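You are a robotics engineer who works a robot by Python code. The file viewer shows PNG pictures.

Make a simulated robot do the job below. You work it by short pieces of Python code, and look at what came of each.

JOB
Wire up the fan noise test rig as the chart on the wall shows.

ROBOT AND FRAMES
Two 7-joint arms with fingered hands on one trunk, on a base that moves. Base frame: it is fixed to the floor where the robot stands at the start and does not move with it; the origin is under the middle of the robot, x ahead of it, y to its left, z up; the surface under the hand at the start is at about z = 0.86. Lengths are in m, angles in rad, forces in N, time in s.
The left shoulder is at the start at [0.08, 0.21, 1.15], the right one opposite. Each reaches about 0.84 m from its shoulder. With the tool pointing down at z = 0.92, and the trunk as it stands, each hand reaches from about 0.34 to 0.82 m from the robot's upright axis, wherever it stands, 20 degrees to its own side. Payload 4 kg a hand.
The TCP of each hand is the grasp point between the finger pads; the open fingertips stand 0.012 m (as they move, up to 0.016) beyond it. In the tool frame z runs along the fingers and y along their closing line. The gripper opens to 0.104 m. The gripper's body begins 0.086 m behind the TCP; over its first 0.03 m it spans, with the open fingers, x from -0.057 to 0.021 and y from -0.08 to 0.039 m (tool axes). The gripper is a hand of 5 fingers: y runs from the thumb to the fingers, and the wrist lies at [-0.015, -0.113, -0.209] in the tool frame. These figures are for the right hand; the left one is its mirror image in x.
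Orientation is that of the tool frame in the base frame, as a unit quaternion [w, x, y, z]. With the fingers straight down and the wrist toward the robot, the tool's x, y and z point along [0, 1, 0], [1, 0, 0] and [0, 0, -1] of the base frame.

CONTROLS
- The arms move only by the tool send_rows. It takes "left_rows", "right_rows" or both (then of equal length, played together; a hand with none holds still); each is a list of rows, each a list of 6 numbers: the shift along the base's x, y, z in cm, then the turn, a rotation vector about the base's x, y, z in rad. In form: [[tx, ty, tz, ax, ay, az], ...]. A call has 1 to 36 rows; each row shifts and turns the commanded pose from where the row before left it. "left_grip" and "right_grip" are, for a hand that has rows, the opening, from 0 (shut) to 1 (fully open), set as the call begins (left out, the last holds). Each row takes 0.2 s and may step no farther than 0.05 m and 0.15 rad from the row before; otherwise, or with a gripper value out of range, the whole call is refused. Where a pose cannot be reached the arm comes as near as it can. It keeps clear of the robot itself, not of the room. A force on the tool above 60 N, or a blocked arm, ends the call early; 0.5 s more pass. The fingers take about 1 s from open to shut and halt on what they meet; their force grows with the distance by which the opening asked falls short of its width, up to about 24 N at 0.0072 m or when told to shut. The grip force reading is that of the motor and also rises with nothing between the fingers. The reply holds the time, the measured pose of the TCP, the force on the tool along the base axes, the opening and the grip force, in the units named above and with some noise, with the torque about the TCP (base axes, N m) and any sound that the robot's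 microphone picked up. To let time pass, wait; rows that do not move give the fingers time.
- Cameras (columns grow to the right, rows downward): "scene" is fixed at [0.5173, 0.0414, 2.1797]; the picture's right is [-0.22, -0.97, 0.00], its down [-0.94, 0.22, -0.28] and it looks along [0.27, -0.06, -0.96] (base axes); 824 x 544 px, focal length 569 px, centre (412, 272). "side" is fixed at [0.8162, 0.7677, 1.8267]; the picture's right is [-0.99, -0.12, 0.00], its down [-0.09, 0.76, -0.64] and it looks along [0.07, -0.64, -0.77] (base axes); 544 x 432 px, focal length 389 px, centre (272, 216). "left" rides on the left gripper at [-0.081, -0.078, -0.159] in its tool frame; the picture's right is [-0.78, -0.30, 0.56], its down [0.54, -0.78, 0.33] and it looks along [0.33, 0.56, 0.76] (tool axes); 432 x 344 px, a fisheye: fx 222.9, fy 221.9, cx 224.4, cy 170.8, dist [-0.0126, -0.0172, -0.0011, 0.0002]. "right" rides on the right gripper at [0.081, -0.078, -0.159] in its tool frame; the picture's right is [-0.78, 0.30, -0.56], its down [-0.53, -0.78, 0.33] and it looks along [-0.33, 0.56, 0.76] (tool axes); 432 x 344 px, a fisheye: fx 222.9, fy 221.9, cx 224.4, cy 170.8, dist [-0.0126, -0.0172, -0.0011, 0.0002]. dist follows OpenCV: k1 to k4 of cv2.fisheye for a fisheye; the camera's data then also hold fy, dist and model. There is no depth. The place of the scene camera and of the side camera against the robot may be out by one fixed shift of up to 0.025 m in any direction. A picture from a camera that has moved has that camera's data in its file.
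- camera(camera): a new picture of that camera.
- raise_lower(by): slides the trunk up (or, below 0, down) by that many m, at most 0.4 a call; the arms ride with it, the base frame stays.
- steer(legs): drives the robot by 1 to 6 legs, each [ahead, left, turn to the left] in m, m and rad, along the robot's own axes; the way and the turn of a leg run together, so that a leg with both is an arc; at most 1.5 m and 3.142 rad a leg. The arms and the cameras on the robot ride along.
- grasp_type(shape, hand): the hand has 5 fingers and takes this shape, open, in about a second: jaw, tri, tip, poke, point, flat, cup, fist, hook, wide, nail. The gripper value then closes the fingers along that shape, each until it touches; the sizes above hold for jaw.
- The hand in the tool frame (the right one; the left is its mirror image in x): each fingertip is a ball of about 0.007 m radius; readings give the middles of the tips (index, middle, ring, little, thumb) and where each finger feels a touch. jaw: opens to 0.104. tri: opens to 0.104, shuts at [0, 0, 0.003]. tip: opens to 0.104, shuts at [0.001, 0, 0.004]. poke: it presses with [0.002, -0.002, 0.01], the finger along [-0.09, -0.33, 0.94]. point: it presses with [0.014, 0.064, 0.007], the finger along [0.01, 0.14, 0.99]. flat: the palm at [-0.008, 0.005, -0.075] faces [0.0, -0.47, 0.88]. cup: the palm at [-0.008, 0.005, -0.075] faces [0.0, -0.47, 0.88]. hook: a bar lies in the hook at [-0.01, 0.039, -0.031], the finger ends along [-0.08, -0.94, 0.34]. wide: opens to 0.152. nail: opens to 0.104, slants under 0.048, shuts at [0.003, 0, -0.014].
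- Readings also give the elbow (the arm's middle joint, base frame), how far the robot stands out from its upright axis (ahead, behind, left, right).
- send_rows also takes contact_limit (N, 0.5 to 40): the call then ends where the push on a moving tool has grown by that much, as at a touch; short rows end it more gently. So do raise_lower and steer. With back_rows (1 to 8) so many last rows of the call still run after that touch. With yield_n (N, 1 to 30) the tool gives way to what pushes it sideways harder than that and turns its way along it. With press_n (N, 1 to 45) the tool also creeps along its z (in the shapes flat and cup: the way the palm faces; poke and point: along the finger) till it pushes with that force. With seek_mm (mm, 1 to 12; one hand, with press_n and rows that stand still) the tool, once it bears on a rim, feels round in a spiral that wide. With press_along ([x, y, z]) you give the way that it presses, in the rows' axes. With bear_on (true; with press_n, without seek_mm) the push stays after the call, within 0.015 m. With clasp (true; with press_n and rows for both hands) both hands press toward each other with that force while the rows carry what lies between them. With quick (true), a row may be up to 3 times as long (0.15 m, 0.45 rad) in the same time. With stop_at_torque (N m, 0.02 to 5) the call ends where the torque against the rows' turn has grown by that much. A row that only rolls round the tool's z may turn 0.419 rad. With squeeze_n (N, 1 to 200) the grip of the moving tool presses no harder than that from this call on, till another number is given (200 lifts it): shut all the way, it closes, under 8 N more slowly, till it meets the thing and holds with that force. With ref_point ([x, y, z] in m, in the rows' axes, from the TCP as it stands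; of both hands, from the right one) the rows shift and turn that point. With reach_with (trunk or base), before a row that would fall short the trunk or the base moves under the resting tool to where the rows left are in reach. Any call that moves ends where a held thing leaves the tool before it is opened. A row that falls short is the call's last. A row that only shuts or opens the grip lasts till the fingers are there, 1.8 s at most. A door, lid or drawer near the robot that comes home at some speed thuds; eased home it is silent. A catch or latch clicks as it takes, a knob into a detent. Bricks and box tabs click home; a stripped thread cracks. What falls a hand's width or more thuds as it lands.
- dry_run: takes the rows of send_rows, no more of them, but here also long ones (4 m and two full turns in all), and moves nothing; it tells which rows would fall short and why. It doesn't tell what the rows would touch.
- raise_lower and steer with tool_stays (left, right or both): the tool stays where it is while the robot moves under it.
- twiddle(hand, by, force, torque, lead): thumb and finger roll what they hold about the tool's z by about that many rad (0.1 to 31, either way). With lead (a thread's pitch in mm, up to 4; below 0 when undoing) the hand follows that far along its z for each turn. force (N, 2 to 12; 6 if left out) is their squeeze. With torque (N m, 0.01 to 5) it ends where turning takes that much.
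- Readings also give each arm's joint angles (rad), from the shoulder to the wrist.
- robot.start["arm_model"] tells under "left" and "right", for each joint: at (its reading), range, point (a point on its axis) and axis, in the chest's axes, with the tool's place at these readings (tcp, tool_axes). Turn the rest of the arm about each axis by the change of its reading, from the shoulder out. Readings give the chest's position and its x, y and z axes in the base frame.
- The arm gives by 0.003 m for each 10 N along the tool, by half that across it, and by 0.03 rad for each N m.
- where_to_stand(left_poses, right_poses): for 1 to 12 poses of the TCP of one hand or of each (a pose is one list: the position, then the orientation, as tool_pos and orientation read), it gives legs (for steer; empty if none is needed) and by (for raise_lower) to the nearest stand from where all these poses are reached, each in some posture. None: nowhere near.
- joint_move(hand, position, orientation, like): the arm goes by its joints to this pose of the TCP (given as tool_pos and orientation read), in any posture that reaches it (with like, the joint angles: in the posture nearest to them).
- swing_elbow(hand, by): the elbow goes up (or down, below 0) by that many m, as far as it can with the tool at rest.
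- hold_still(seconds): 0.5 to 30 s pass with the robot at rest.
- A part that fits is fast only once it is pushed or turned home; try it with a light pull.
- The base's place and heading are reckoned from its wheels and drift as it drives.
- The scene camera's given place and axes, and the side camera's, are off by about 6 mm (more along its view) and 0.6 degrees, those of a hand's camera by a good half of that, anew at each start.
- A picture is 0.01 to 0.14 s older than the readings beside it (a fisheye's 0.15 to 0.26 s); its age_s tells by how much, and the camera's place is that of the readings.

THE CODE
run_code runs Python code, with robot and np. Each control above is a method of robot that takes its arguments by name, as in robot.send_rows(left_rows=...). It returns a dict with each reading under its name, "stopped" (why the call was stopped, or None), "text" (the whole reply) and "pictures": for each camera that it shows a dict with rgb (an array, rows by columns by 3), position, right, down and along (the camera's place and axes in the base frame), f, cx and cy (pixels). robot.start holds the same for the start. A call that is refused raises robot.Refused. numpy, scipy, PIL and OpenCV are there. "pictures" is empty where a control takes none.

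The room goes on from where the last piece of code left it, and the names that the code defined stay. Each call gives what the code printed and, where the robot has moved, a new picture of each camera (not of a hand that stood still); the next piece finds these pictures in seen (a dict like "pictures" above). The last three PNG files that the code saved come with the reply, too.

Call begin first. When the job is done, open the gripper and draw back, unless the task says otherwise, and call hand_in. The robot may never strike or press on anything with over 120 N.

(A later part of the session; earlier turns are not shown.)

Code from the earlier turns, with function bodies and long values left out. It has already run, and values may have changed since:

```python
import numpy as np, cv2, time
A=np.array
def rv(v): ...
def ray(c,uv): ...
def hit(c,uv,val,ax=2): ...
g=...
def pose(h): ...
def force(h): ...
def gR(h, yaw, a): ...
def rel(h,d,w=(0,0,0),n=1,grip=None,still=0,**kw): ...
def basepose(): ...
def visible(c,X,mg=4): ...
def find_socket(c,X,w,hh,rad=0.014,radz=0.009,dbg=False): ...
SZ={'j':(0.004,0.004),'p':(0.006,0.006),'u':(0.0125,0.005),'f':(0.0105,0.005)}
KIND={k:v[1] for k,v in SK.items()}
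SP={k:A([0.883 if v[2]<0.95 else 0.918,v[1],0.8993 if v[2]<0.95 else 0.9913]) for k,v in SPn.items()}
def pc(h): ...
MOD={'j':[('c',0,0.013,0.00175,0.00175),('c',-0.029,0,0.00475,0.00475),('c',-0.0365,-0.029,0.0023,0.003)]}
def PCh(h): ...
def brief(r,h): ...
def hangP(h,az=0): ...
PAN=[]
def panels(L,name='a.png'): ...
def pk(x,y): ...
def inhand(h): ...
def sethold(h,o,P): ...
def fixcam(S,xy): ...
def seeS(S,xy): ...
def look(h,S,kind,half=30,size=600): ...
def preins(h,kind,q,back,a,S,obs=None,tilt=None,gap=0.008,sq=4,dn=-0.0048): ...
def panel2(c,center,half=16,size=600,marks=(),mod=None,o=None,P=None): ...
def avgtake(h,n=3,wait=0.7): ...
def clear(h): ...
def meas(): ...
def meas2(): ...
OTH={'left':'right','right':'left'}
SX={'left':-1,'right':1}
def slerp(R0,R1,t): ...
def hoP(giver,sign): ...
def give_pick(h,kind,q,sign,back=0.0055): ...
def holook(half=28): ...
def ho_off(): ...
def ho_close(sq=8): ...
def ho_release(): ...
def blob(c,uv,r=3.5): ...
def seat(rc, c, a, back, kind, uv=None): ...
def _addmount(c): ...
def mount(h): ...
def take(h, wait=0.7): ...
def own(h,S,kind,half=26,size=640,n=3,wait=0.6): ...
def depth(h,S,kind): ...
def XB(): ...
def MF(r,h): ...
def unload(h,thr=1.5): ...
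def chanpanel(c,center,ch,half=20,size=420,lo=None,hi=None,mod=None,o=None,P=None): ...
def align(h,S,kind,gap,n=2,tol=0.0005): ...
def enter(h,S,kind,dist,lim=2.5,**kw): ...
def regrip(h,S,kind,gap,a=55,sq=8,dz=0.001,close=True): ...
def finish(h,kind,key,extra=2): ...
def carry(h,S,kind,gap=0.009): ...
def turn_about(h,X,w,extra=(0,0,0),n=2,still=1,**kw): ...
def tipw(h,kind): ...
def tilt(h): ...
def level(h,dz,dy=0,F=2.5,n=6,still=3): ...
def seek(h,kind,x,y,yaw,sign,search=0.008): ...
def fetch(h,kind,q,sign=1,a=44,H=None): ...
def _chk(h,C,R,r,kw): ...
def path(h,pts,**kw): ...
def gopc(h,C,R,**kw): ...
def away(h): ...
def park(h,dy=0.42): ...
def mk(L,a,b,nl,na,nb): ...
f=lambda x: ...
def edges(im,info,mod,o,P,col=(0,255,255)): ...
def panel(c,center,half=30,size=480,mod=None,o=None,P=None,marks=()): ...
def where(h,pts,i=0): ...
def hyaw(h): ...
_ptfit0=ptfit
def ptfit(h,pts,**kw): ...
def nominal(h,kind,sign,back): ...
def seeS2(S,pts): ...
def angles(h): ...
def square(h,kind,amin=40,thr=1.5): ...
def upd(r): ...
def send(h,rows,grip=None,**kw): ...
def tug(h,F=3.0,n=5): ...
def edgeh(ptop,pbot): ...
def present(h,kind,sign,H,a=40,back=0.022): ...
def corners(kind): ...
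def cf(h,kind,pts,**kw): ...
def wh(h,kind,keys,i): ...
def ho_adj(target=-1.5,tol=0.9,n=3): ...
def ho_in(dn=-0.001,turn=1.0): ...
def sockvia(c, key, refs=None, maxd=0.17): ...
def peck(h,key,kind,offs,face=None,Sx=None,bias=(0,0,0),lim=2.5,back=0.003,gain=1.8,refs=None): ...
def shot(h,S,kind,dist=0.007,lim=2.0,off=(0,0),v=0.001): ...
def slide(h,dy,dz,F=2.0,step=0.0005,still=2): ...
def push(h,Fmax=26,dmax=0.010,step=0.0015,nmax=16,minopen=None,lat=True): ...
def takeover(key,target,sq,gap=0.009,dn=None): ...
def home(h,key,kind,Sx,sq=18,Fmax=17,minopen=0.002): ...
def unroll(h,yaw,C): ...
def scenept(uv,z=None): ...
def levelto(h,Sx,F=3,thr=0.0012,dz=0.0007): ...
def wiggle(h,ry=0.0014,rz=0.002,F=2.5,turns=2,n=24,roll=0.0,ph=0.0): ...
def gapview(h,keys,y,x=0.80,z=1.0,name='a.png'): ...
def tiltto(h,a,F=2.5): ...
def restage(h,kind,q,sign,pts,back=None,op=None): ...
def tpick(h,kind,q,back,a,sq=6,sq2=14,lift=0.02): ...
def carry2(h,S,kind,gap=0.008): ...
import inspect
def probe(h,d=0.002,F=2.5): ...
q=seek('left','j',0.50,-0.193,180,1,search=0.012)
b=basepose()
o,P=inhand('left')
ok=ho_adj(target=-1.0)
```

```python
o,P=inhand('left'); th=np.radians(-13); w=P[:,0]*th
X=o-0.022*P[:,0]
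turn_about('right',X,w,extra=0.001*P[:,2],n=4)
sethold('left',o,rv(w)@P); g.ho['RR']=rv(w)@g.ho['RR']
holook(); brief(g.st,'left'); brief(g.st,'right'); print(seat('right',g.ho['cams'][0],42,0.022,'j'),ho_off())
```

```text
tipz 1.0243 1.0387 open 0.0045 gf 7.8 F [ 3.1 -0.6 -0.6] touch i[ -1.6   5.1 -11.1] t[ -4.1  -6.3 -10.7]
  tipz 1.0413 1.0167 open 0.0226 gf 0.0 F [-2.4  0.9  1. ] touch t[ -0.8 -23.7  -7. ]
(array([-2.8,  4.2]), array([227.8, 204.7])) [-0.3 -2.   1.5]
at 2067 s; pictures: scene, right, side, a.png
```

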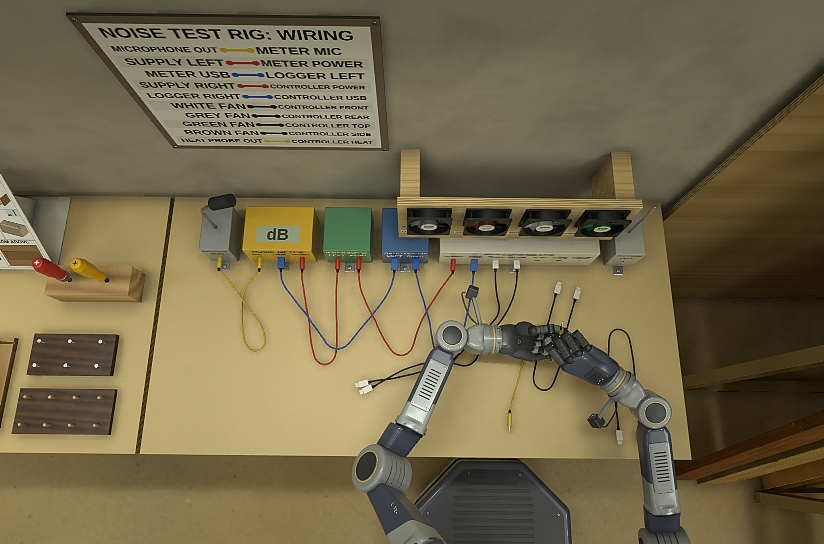

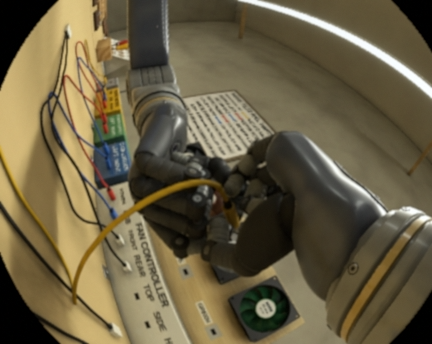

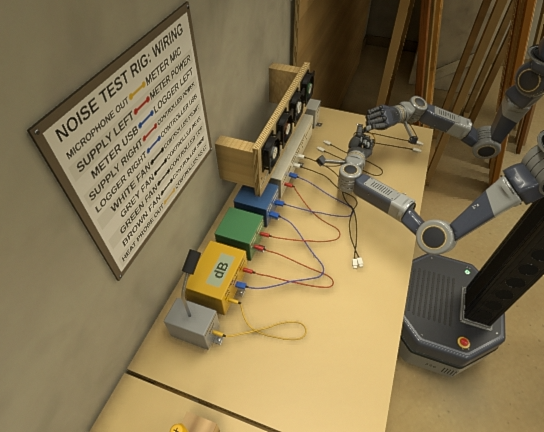

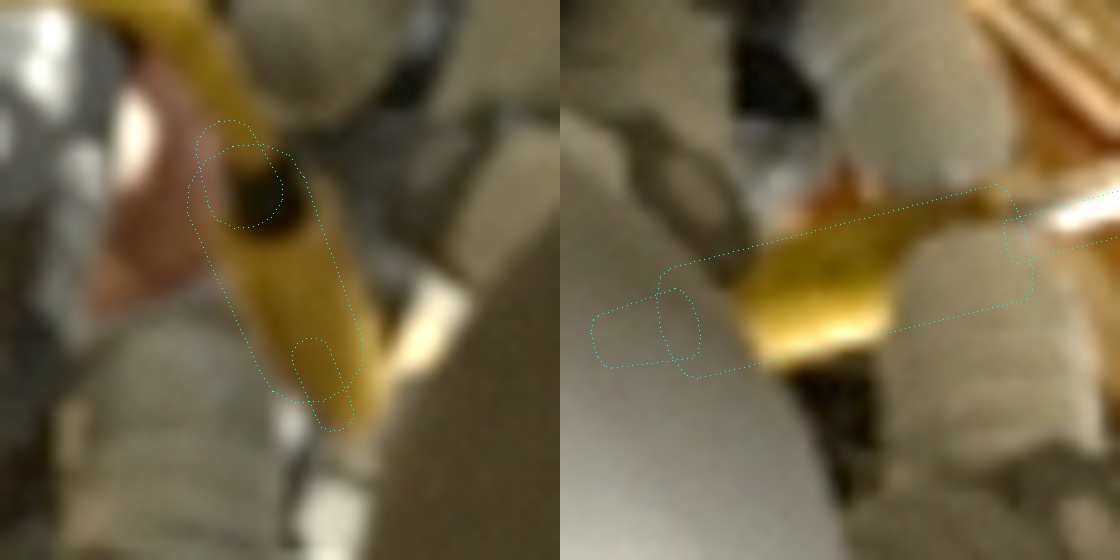

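```python
o,P=inhand('left'); rel('right',0.0042*P[:,2]-0.0005*P[:,1],n=2); holook()
ok=ho_adj(target=-1.0); print(ok); brief(g.st,'left'); brief(g.st,'right')
```

```text
seat [-1.7 -3.7] [218.7 201.8] [-1.2  0.1 -2.3] [-0.4  0.7  0.7]
seat [-2.1 -1.8] [220.7 202.7] [ 1.7 -2.1 -2.8] [-2.1 -1.2  0.2]
True
  tipz 1.0227 1.0389 open 0.0045 gf 8.6 F [ 1.7  0.7 -1. ] touch i[ -0.4   6.8 -11.4] t[ -3.5  -6.3 -10.4]
  tipz 1.0439 1.0211 open 0.0219 gf 0.1 F [-2.1 -1.2  0.2] touch t[ -2.2 -20.   -6.7]
at 2071 s; pictures: scene, side, a.png
```

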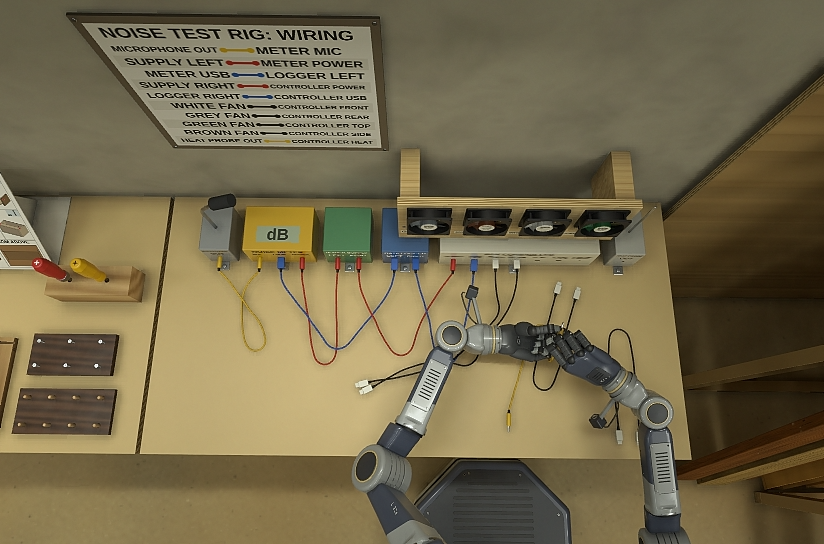

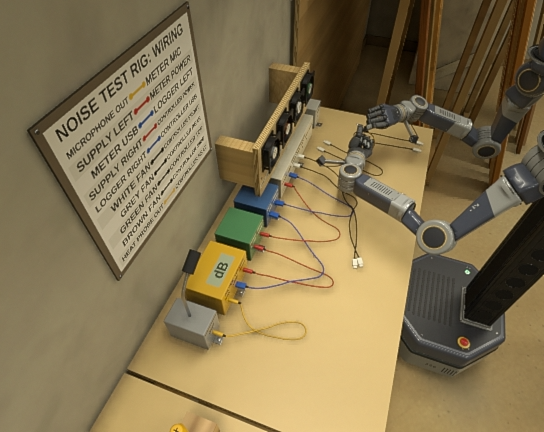

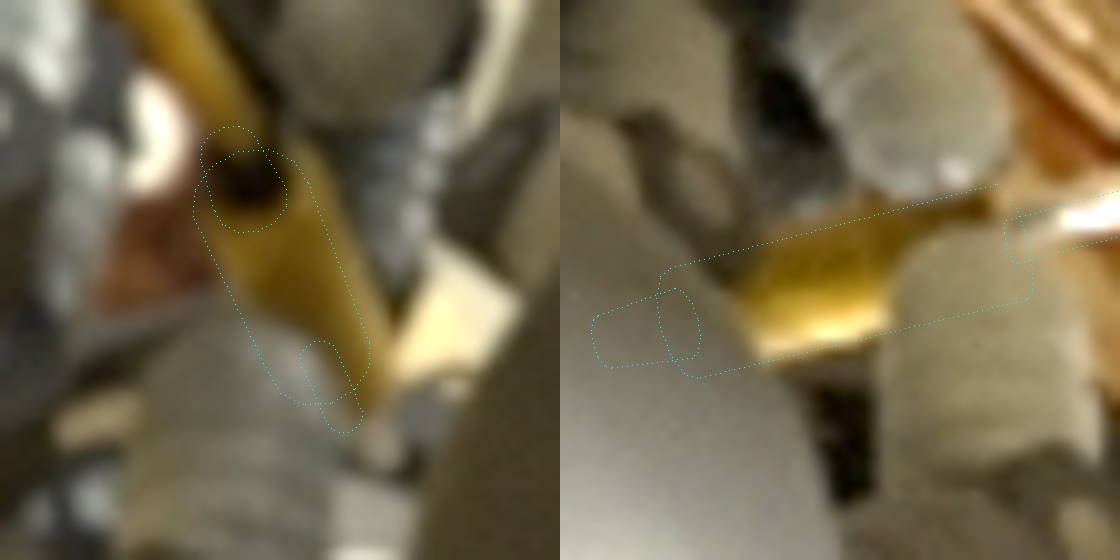

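```python
ho_close(9); holook(); brief(g.st,'left'); brief(g.st,'right'); print(seat('right',g.ho['cams'][0],42,0.022,'j'))
```

```text
tipz 1.0346 1.0221 open 0.0037 gf 9.2 F [-0.3 -0.3 -0.4] touch i[  3.8   2.5 -14.8] t[  2.   -8.1 -15.5]
  tipz 1.0233 1.0396 open 0.0044 gf 3.2 F [0.9 1.  0.3] touch i[ -0.7   3.7 -10.8] t[ -2.3  -6.2 -10.3]
  tipz 1.0233 1.0396 open 0.0045 gf 3.9 F [1.3 0.9 0.7] touch i[ -0.8   4.  -11.1] t[ -2.6  -6.3 -11. ]
  tipz 1.0346 1.0221 open 0.0037 gf 9.8 F [-1.4 -1.2  0.5] touch i[  3.8   2.3 -15.2] t[  1.7  -7.9 -14.7]
(array([-1.2, -2.1]), array([220.8, 201.6]))
at 2074 s; pictures: scene, right, side, a.png
```

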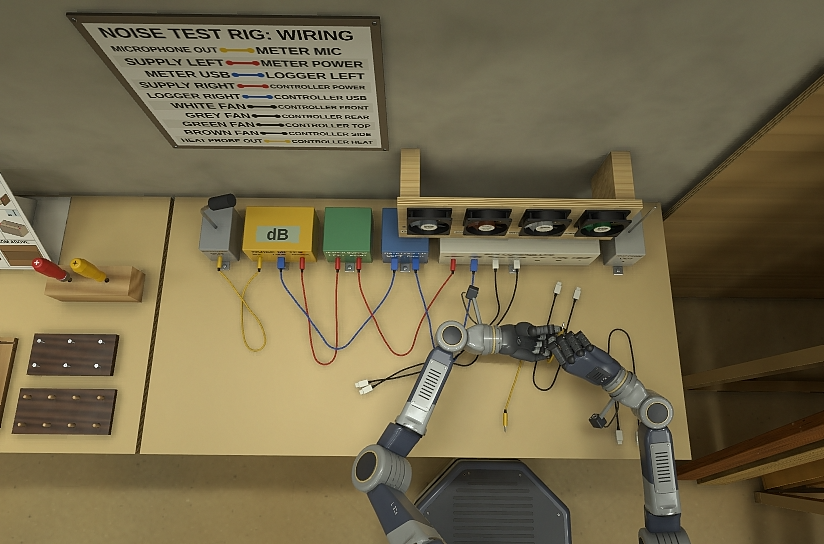

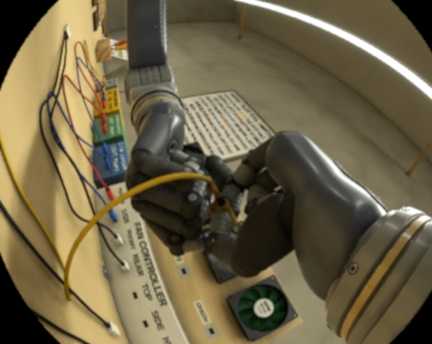

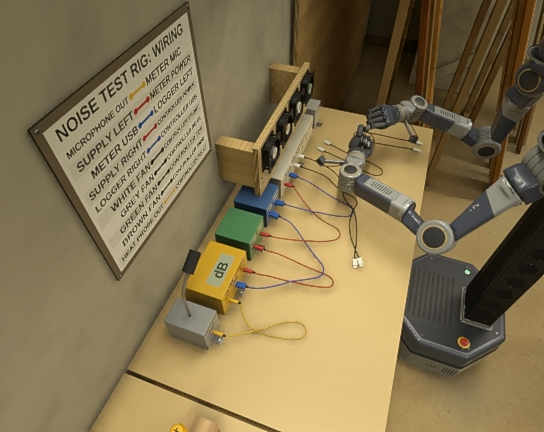

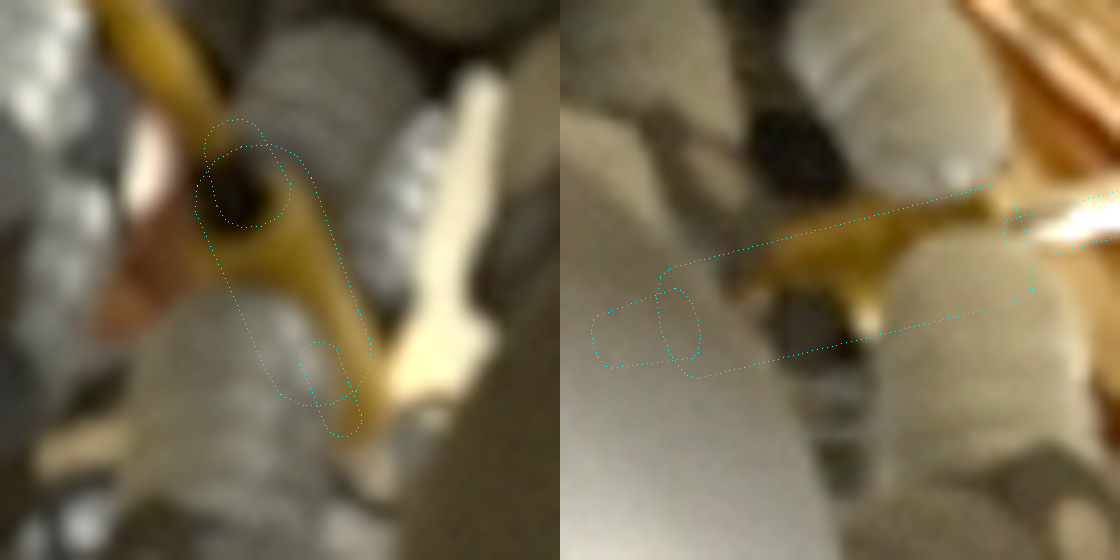

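```python
ho_release(); gv='left'; h='right'
gopc(gv,pc(gv)+[-0.10,-0.14*SX[gv],0.07],pose(gv)[1],step=0.04); brief(g.st,h)
S=SP['heat']; co=carry(h,S,'j',gap=0.009)
where(h,[0.013,0,-0.029,-0.0365],0); where(h,[0.013,0],1)
```

```text
tipz 1.0347 1.0224 open 0.0033 gf 5.8 F [ 0.5  0.2 -0.2] touch i[  3.7   3.1 -14.5] t[  2.4  -6.8 -15.3]
  tipz 1.0353 1.0230 open 0.0031 gf 5.0 F [-1.  -0.1  0.3] touch i[  2.5   1.9 -14.2] t[  2.2  -6.8 -15.1]
tip-socket mm [-9.6 -1.7 -0.4]
  tipz 0.8993 0.9030 open 0.0026 gf 4.9 F [ 0.5 -0.2 -0.6] touch i[  2.9   3.4 -14. ] t[  2.3  -7.3 -14.6]
0.013 [375. 451.]
0 [344. 378.]
-0.029 [260. 184.]
-0.0365 [234. 124.]
0.013 [971. 334.]
0 [913. 200.]
at 2088 s; pictures: scene, right, left, side, a.png
```

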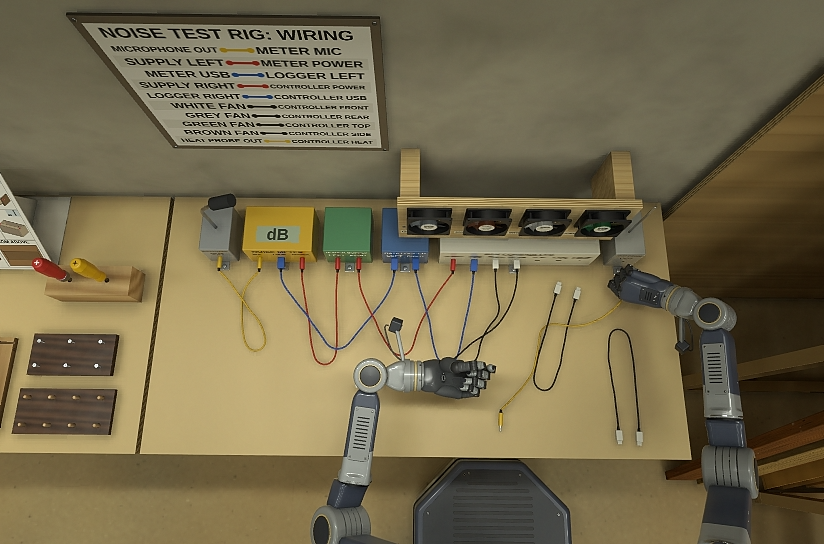

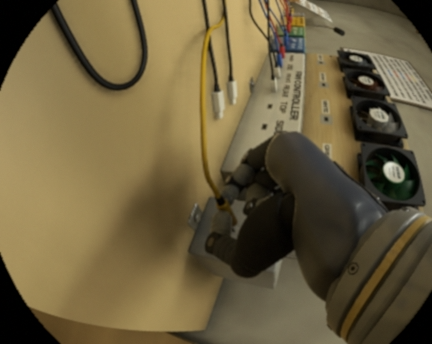

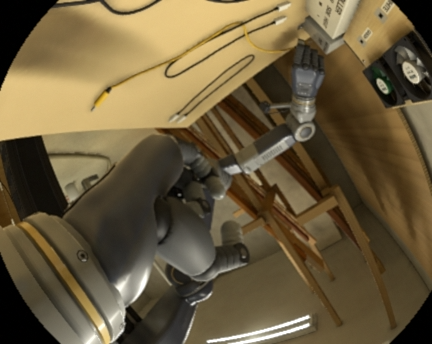

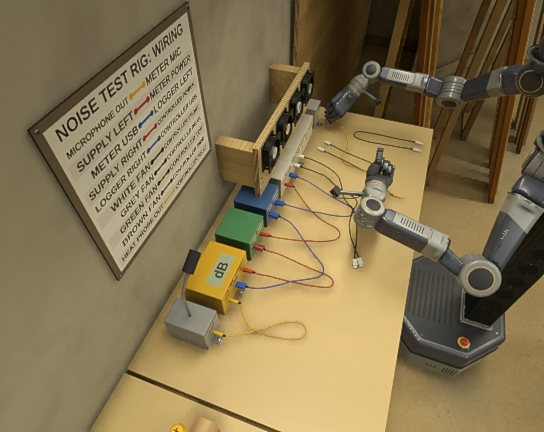

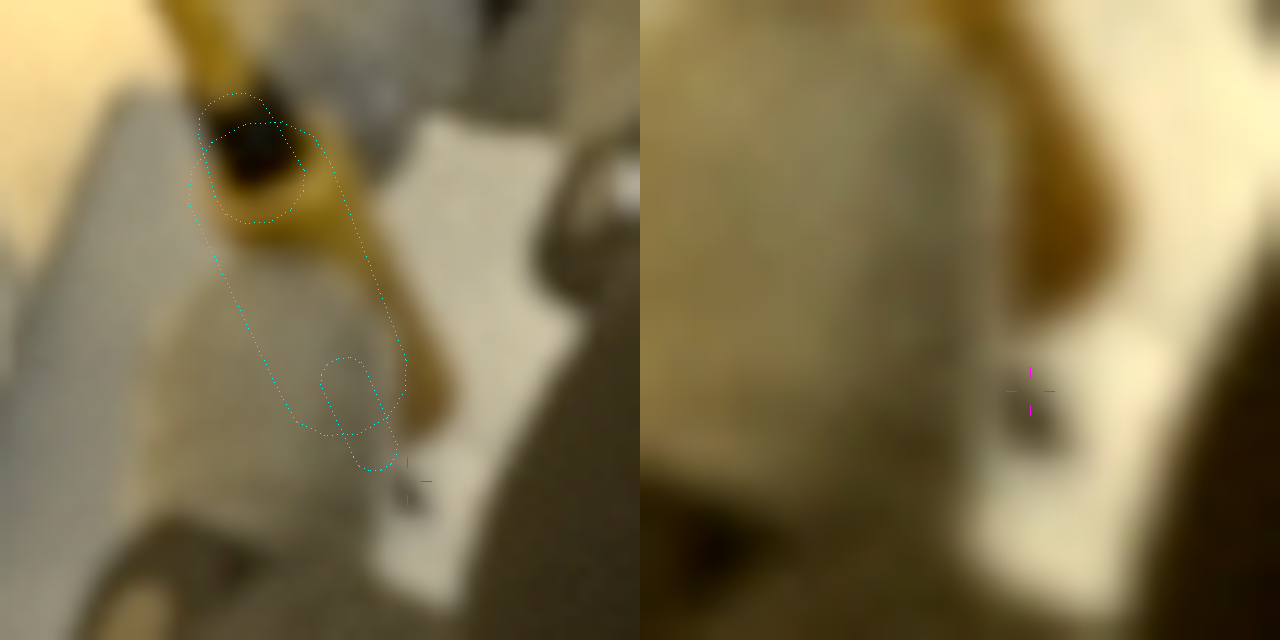

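```python
Sx=seeS(S,(1035,412))
ptfit(h,[(-0.029,(276,178)),(0,(398,385))])
unroll('left',30,(0.66,-0.08,1.03))
gopc('left',(0.78,-0.21,0.975),gR('left',75,0),step=0.025)
def two(h,S,kind,half=24,size=620):
    c1=avgtake(h); c2=avgtake(OTH[h],wait=0); o,P=inhand(h)
    panels([panel(c1,o-0.006*P[:,0],half,size,MOD[kind],o,P,[S]),panel(c2,o-0.006*P[:,0],half+6,size,MOD[kind],o,P,[S])]); print('tip-socket',depth(h,S,kind),'axis',P[:,0].round(3)); return c1,c2
c1,c2=two(h,Sx,'j'); brief(g.st,h)
for i in (0,1): where(h,[0.013,0,-0.029],i)
```

```text
socket seen off by [ 0.  -0.9  0.5]
pt fit shift [0.2 0.6 1.4] pitch,yaw,roll [-6.3 -0.7  0. ] res px [-0.   0.  -0.1 -0. ]
tip-socket [-8.7 -1.6  3.4] axis [ 0.995 -0.007  0.104]
  tipz 0.8987 0.9024 open 0.0032 gf 4.7 F [ 0.2 -0.5  0.1] touch i[  3.1   2.2 -13.9] t[  1.9  -6.7 -14.7]
0.013 [387. 432.]
0 [339. 352.]
-0.029 [212. 136.]
0.013 [827. 249.]
0 [903. 295.]
-0.029 [1081.  408.]
at 2096 s; pictures: scene, left, side, a.png
```

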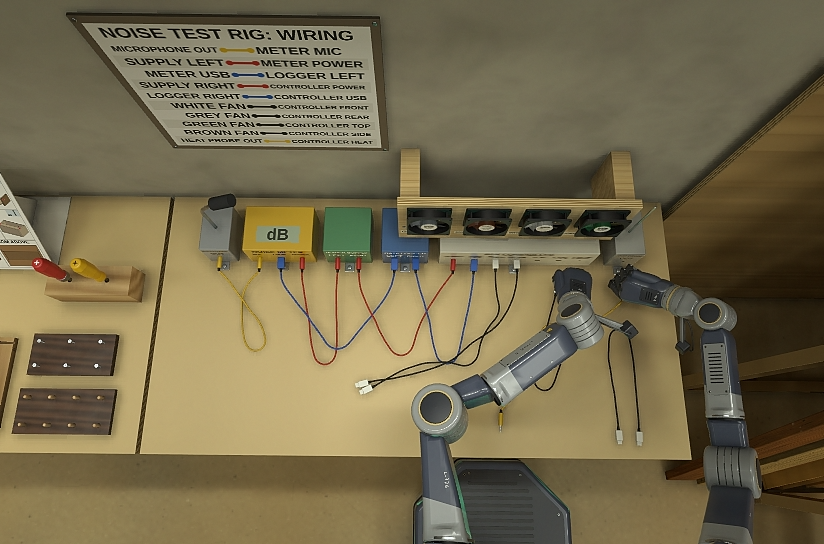

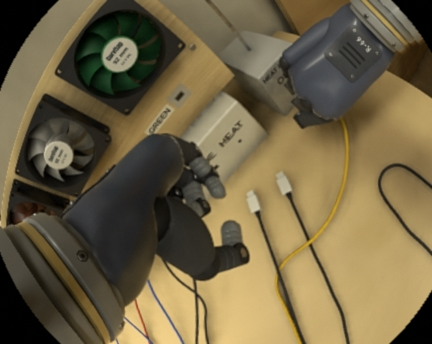

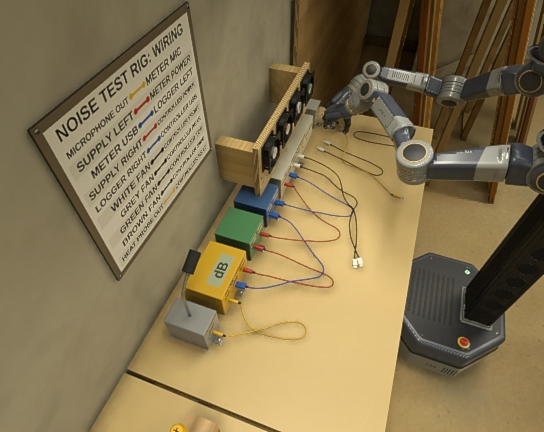

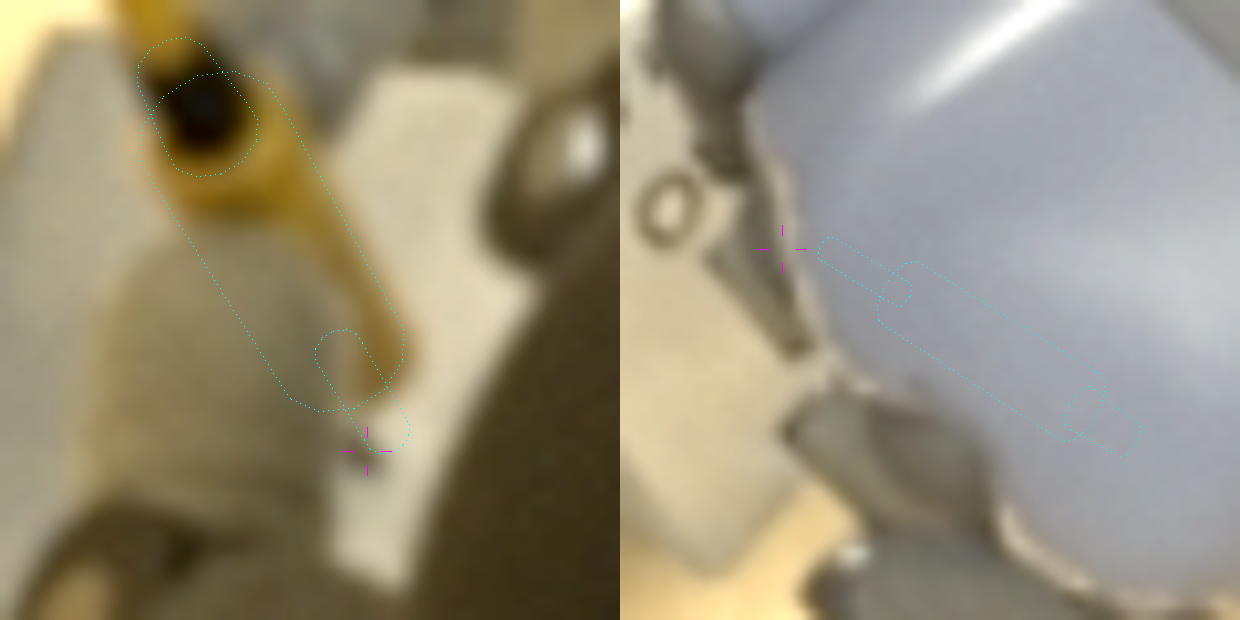

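```python
ptfit(h,[(-0.029,(214,134)),(0,(347,350))])
path('left',[((0.68,-0.08,1.04),gR('left',45,0)),((0.6,0.15,1.08),gR('left',30,20))],step=0.04,astep=0.14)
square(h,'j',amin=39); print(angles(h), tilt(h))
co=own(h,Sx,'j'); where(h,[0.013,0,-0.029],0); where(h,[0.013,0],1)
```

```text
pt fit shift [0.  0.1 0.2] pitch,yaw,roll [-0.8  0.2  0. ] res px [-0.  0. -0.  0.]
pitch up,yaw,roll [ 6.8 -0.2  0.1] tilt 42.1
[ 3.7 -0.5  0.1] 38.897836187429434
tip-socket mm [-8.2 -1.1  4.7]
0.013 [403. 460.]
0 [355. 383.]
-0.029 [228. 177.]
0.013 [976. 328.]
0 [888. 185.]
at 2101 s; pictures: scene, right, left, side, a.png
```

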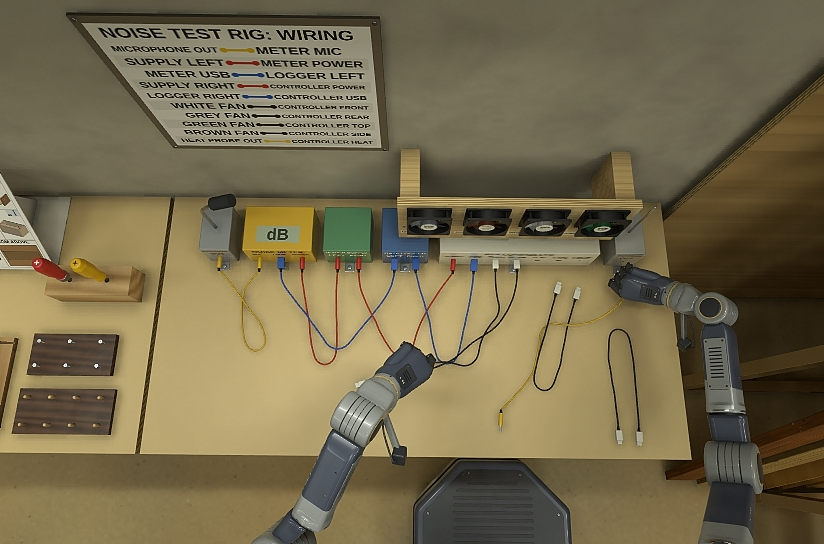

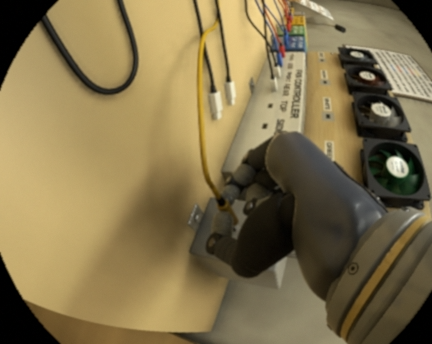

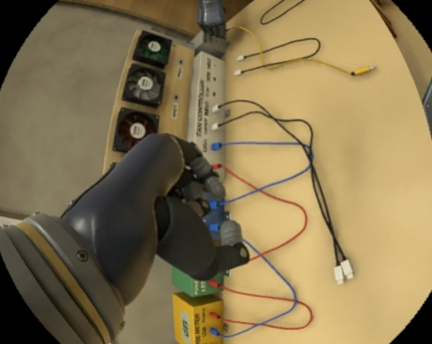

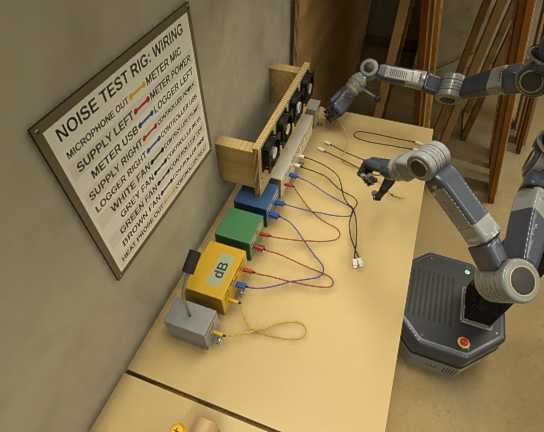

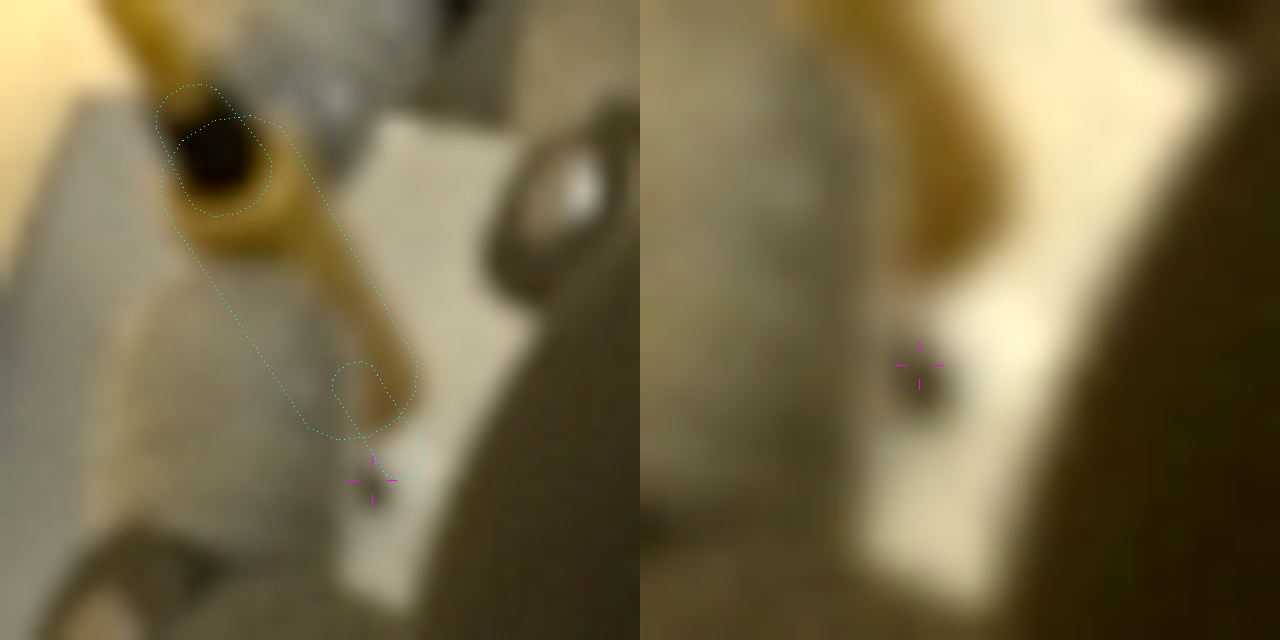

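```python
Sx=seeS(S,(920,378))
ptfit(h,[(-0.029,(228,177)),(0,(358,381)),(0.013,(988,326))])
shot(h,Sx,'j',dist=0.008); slide(h,0,0,F=2.5,still=4); d=depth(h,Sx,'j'); print(d)
co=own(h,Sx,'j'); brief(g.st,h)
```

```text
socket seen off by [ 0.  -1.4  0.7]
pt fit shift [-0.  0.  0.] pitch,yaw,roll [-0.6  0.2  0. ] res px [-0.  -0.   0.1  0.1 -0.1 -0. ]
offset [-8.2 -0.4  4.9]
depth [ 5.5  0.2 -0.8] F [-0.5 -0.2 -0.1] touch pinch [-31.3   1.5  -2.3]
slide moved [-0.1  1.1  0.6] F [-1.8  0.2 -0.2] None
[ 5.4  1.3 -0.2]
tip-socket mm [ 5.7  1.3 -0.2]
  tipz 0.8946 0.8997 open 0.0026 gf 10.0 F [-2.8 -1.1  0.1] touch i[  5.2   3.3 -13.9] t[  2.4  -7.2 -14.8]
at 2108 s; pictures: scene, right, side, a.png
```

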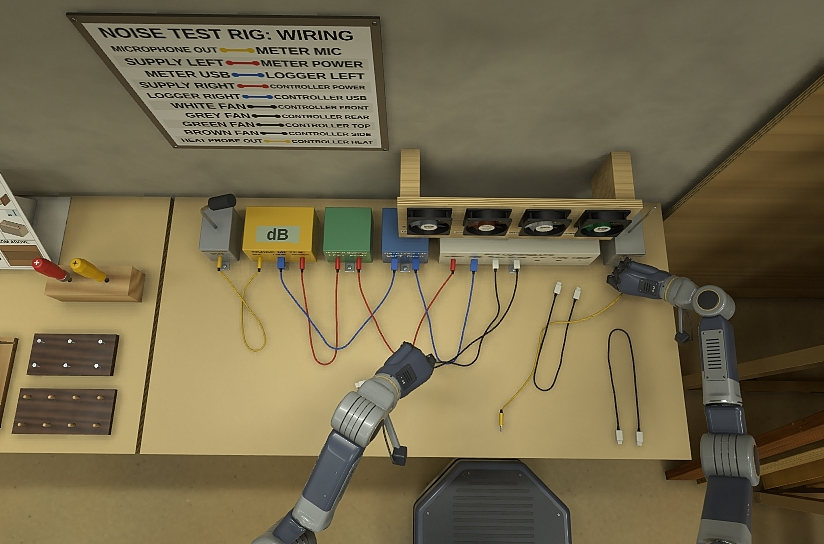

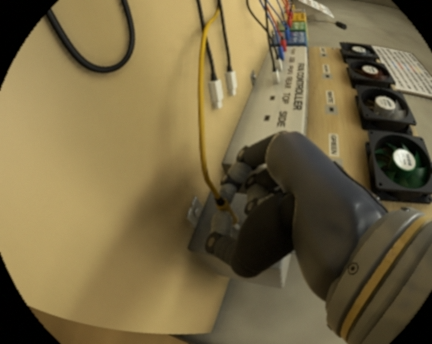

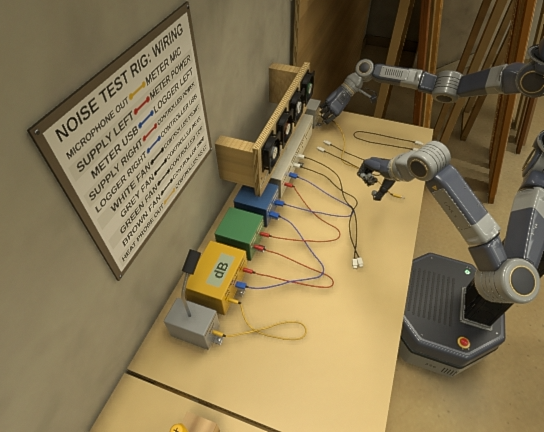

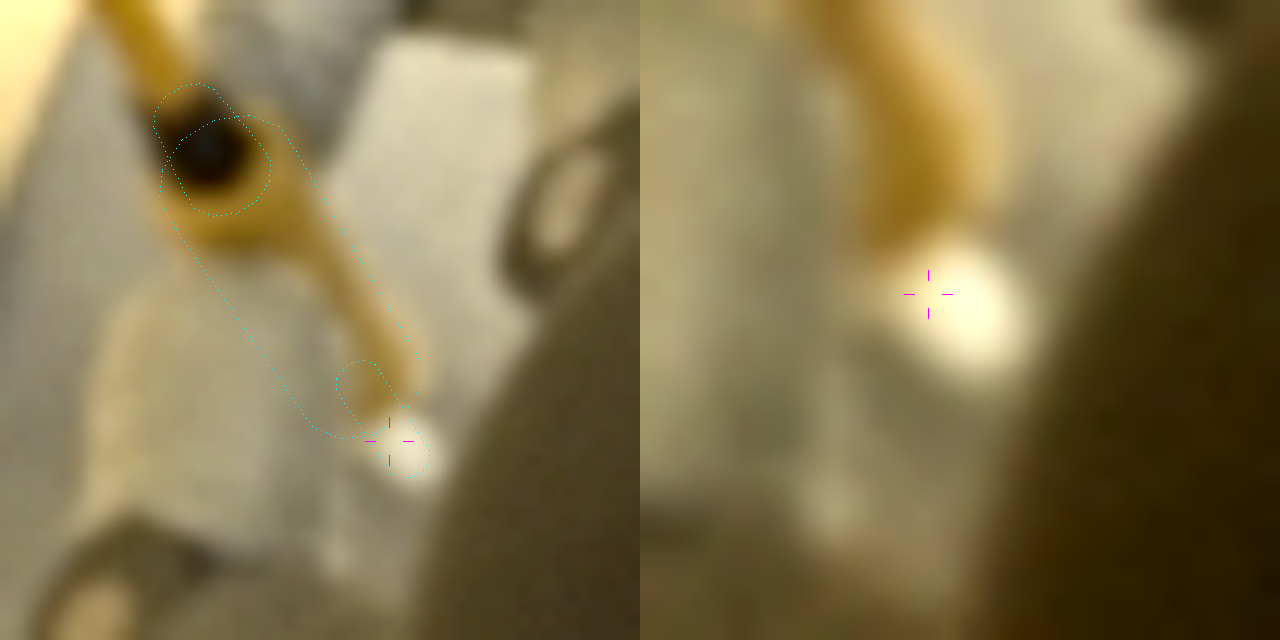

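```python
levelto(h,Sx,F=3); print(depth(h,Sx,'j'),((pc(h)-Sx)*1e3).round(1))
tiltto(h,48,F=3); print(depth(h,Sx,'j'),((pc(h)-Sx)*1e3).round(1),force(h).round(1))
slide(h,0,0,F=4,still=4); brief(g.st,h); print(((pc(h)-Sx)*1e3).round(1))
co=own(h,Sx,'j')
```

```text
slide moved [ 0.6 -1.5  5. ] F [-3.   0.1 -0.7] None
[ 6.3 -0.1  4.9] [-30.5   1.1   3.3]
[6.5 0.7 9.3] [-29.6   2.    2. ] [-1.5 -0.6 -0.1]
slide moved [ 2.5 -0.8  0.4] F [-3.3 -0.5  0.3] None
  tipz 0.8990 0.9028 open 0.0032 gf 9.6 F [-3.3 -0.5  0.3] touch i[  4.5   2.5 -14.3] t[  3.5  -7.3 -15.7]
[-27.1   1.2   2.4]
tip-socket mm [9.  0.  9.7]
at 2113 s; pictures: scene, right, side, a.png
```

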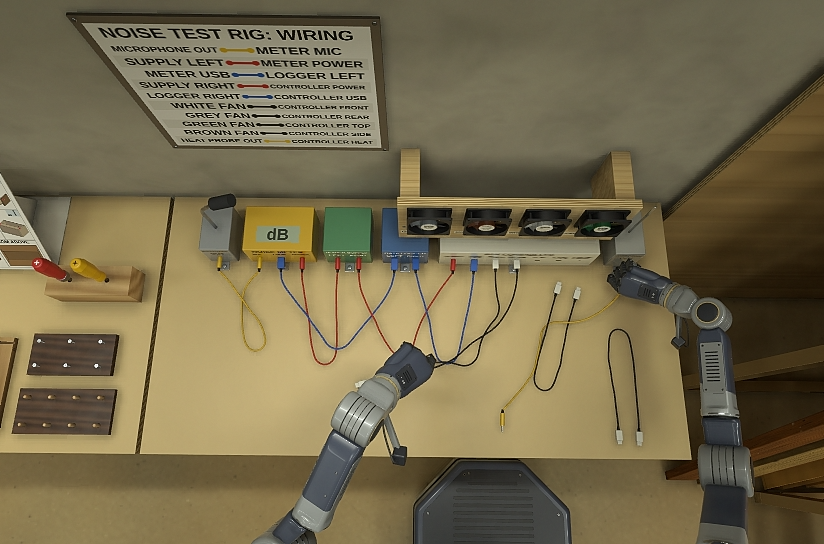

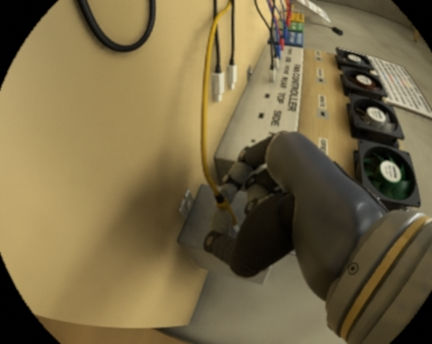

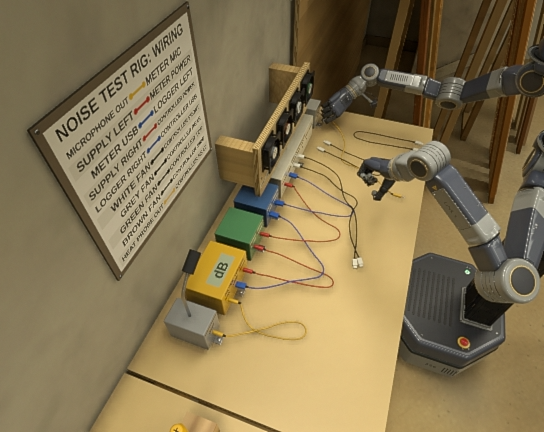

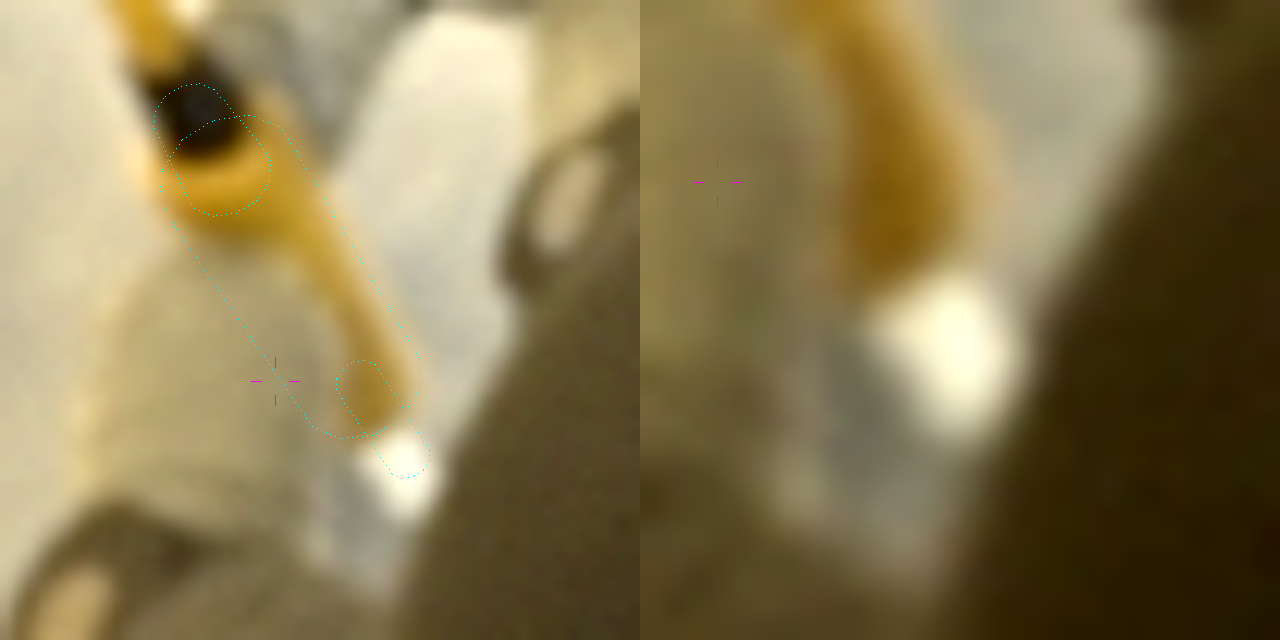

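```python
c,uv=pk(408,485); T=hit(c,uv,0.883,0); print('tip if on face',((T-Sx)*1e3).round(1))
c,uv2=pk(212,152); d=ray(c,uv2); p=c['position']
bq=d@(p-T); cq=(p-T)@(p-T)-0.042**2; disc=bq*bq-cq; print(disc)
for t in (-bq-np.sqrt(max(disc,0)),-bq+np.sqrt(max(disc,0))):
    Rr=p+t*d; ax=(T-Rr)/np.linalg.norm(T-Rr); v=pc(h)-Rr; print('rear',((Rr-Sx)*1e3).round(1),'axis',ax.round(3),'pinch along',(v@ax*1e3).round(1),'off',((v-ax*(v@ax))*1e3).round(1))
o,P=inhand(h); print('model pinch in plug',(P.T@(pc(h)-o)*1e3).round(1))
print('cam',((p-Sx)*1e3).round(1), g.st['right_touch'])
rel(h,[-0.02,0,0.0],n=4,still=1); co=own(h,Sx,'j',half=34); brief(g.st,h)
```

```text
tip if on face [ 0.  -5.6 11.8]
0.0009615812444190575
rear [-40.5  -2.7   0.9] axis [ 0.963 -0.069  0.26 ] pinch along 13.0 off [ 0.9  4.9 -1.9]
rear [ 13.2  24.3 -14.5] axis [-0.314 -0.713  0.628] pinch along 39.6 off [-27.8   5.2  -8. ]
model pinch in plug [-23.8   1.2   1.2]
cam [-185.8  -76.    42.8] [[0.0048, 0.003, -0.015], None, None, None, [0.0026, -0.0069, -0.0148]]
tip-socket mm [-9.6 -1.3  8.6]
  tipz 0.8978 0.9028 open 0.0029 gf 8.8 F [-0.1  0.9  1.2] touch i[  4.3   3.1 -14.5] t[  2.8  -7.1 -15.2]
at 2114 s; pictures: scene, right, side, a.png
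```

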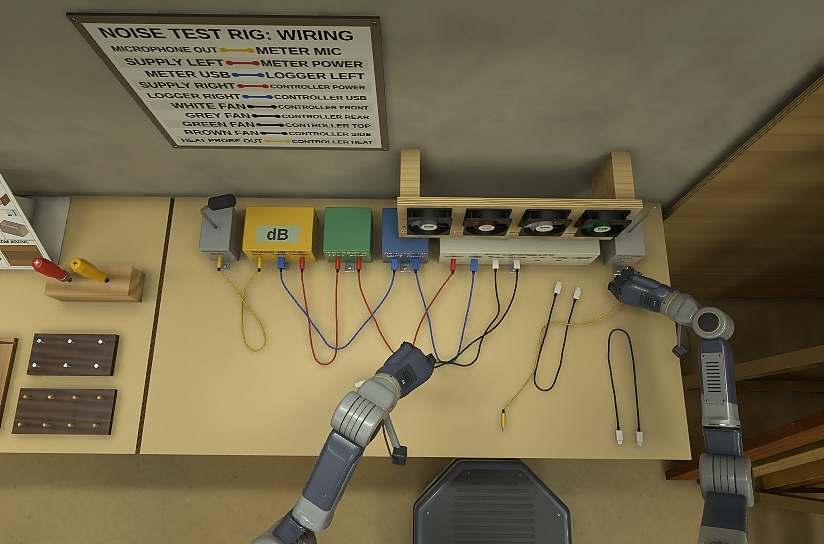

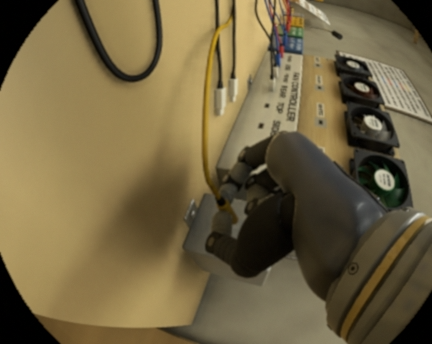

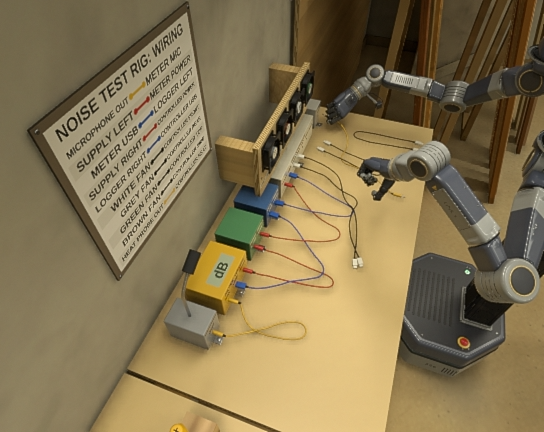

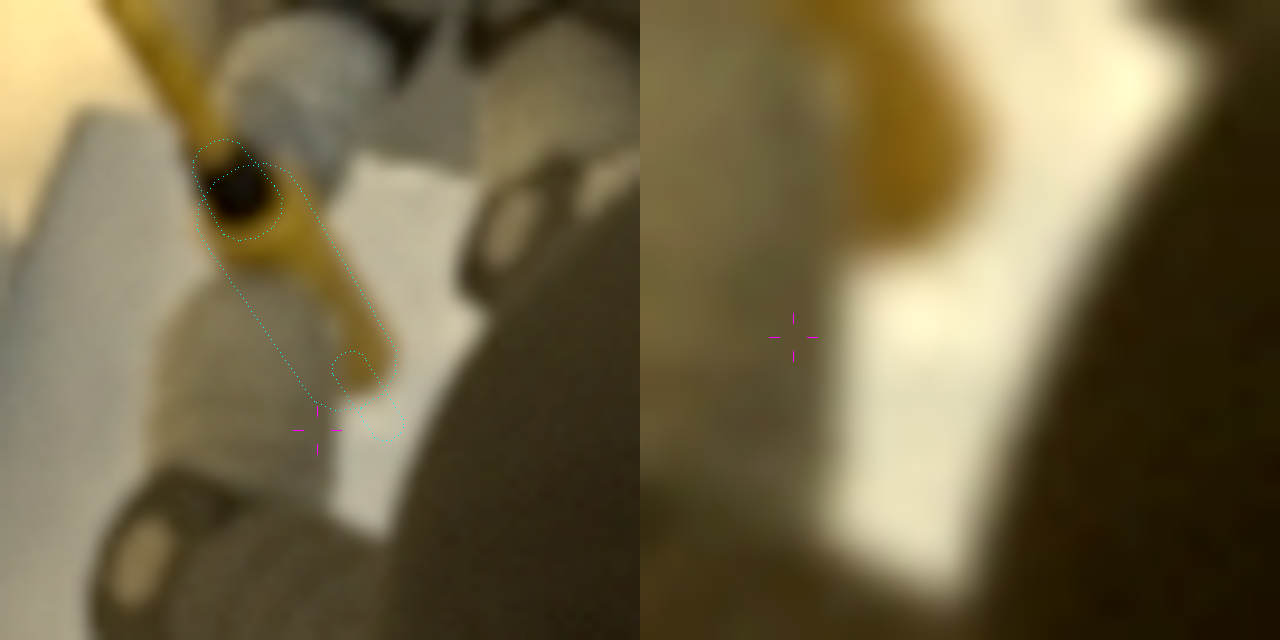

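```python
R0=pose(h)[1]; g.Rins=R0.copy()
gopc(h,(0.76,-0.33,0.93),R0,step=0.015)
Rr=rv(A([np.radians(45),0,0]))@R0
gopc(h,(0.74,-0.31,0.97),Rr,step=0.015,astep=0.08); brief(g.st,h)
cr=avgtake(h)
gopc('left',(0.74,-0.12,0.99),gR('left',60,0),step=0.035,astep=0.14)
cl=avgtake('left'); cr=avgtake(h,wait=0)
for nm,c in (('R',cr),('L',cl)):
    for k in ('heat','cHEAT','cSIDE'):
        if visible(c,SP[k],6):
            Y,s=find_socket(c,SP[k],*SZ[KIND[k]],rad=0.012,radz=0.008); print(nm,k,((Y-SP[k])*1e3).round(1),round(s,2),c['position'].round(3))
o,P=inhand(h)
panels([panel(cr,o-0.006*P[:,0],26,620,MOD['j'],o,P),panel(cl,o-0.006*P[:,0],34,620,MOD['j'],o,P)])
for i in (0,1): where(h,[0.013,0,-0.029],i)
```

```text
low elbow [ 0.357  -0.4781  0.9776]
low elbow [ 0.3279 -0.4377  0.945 ]
  tipz 0.9726 0.9605 open 0.0033 gf 8.5 F [0.2 0.1 0.2] touch i[  4.3   4.  -13.9] t[  4.2  -7.2 -15.9]
R heat [ 0.   0.8 -1.5] 0.4 [ 0.579 -0.395  0.942]
R cHEAT [ 0.   1.3 -1.4] 0.37 [ 0.579 -0.395  0.942]
R cSIDE [ 0.   1.6 -1.3] 0.5 [ 0.579 -0.395  0.942]
L heat [ 0.   0.6 -0.9] 0.27 [ 0.637 -0.15   1.133]
L cHEAT [ 0.   0.7 -1.4] 0.35 [ 0.637 -0.15   1.133]
L cSIDE [ 0.   0.8 -1.6] 0.49 [ 0.637 -0.15   1.133]
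0.013 [383. 432.]
0 [335. 358.]
-0.029 [208. 159.]
0.013 [806. 267.]
0 [894. 300.]
-0.029 [1099.  385.]
at 2122 s; pictures: scene, right, left, side, a.png
```

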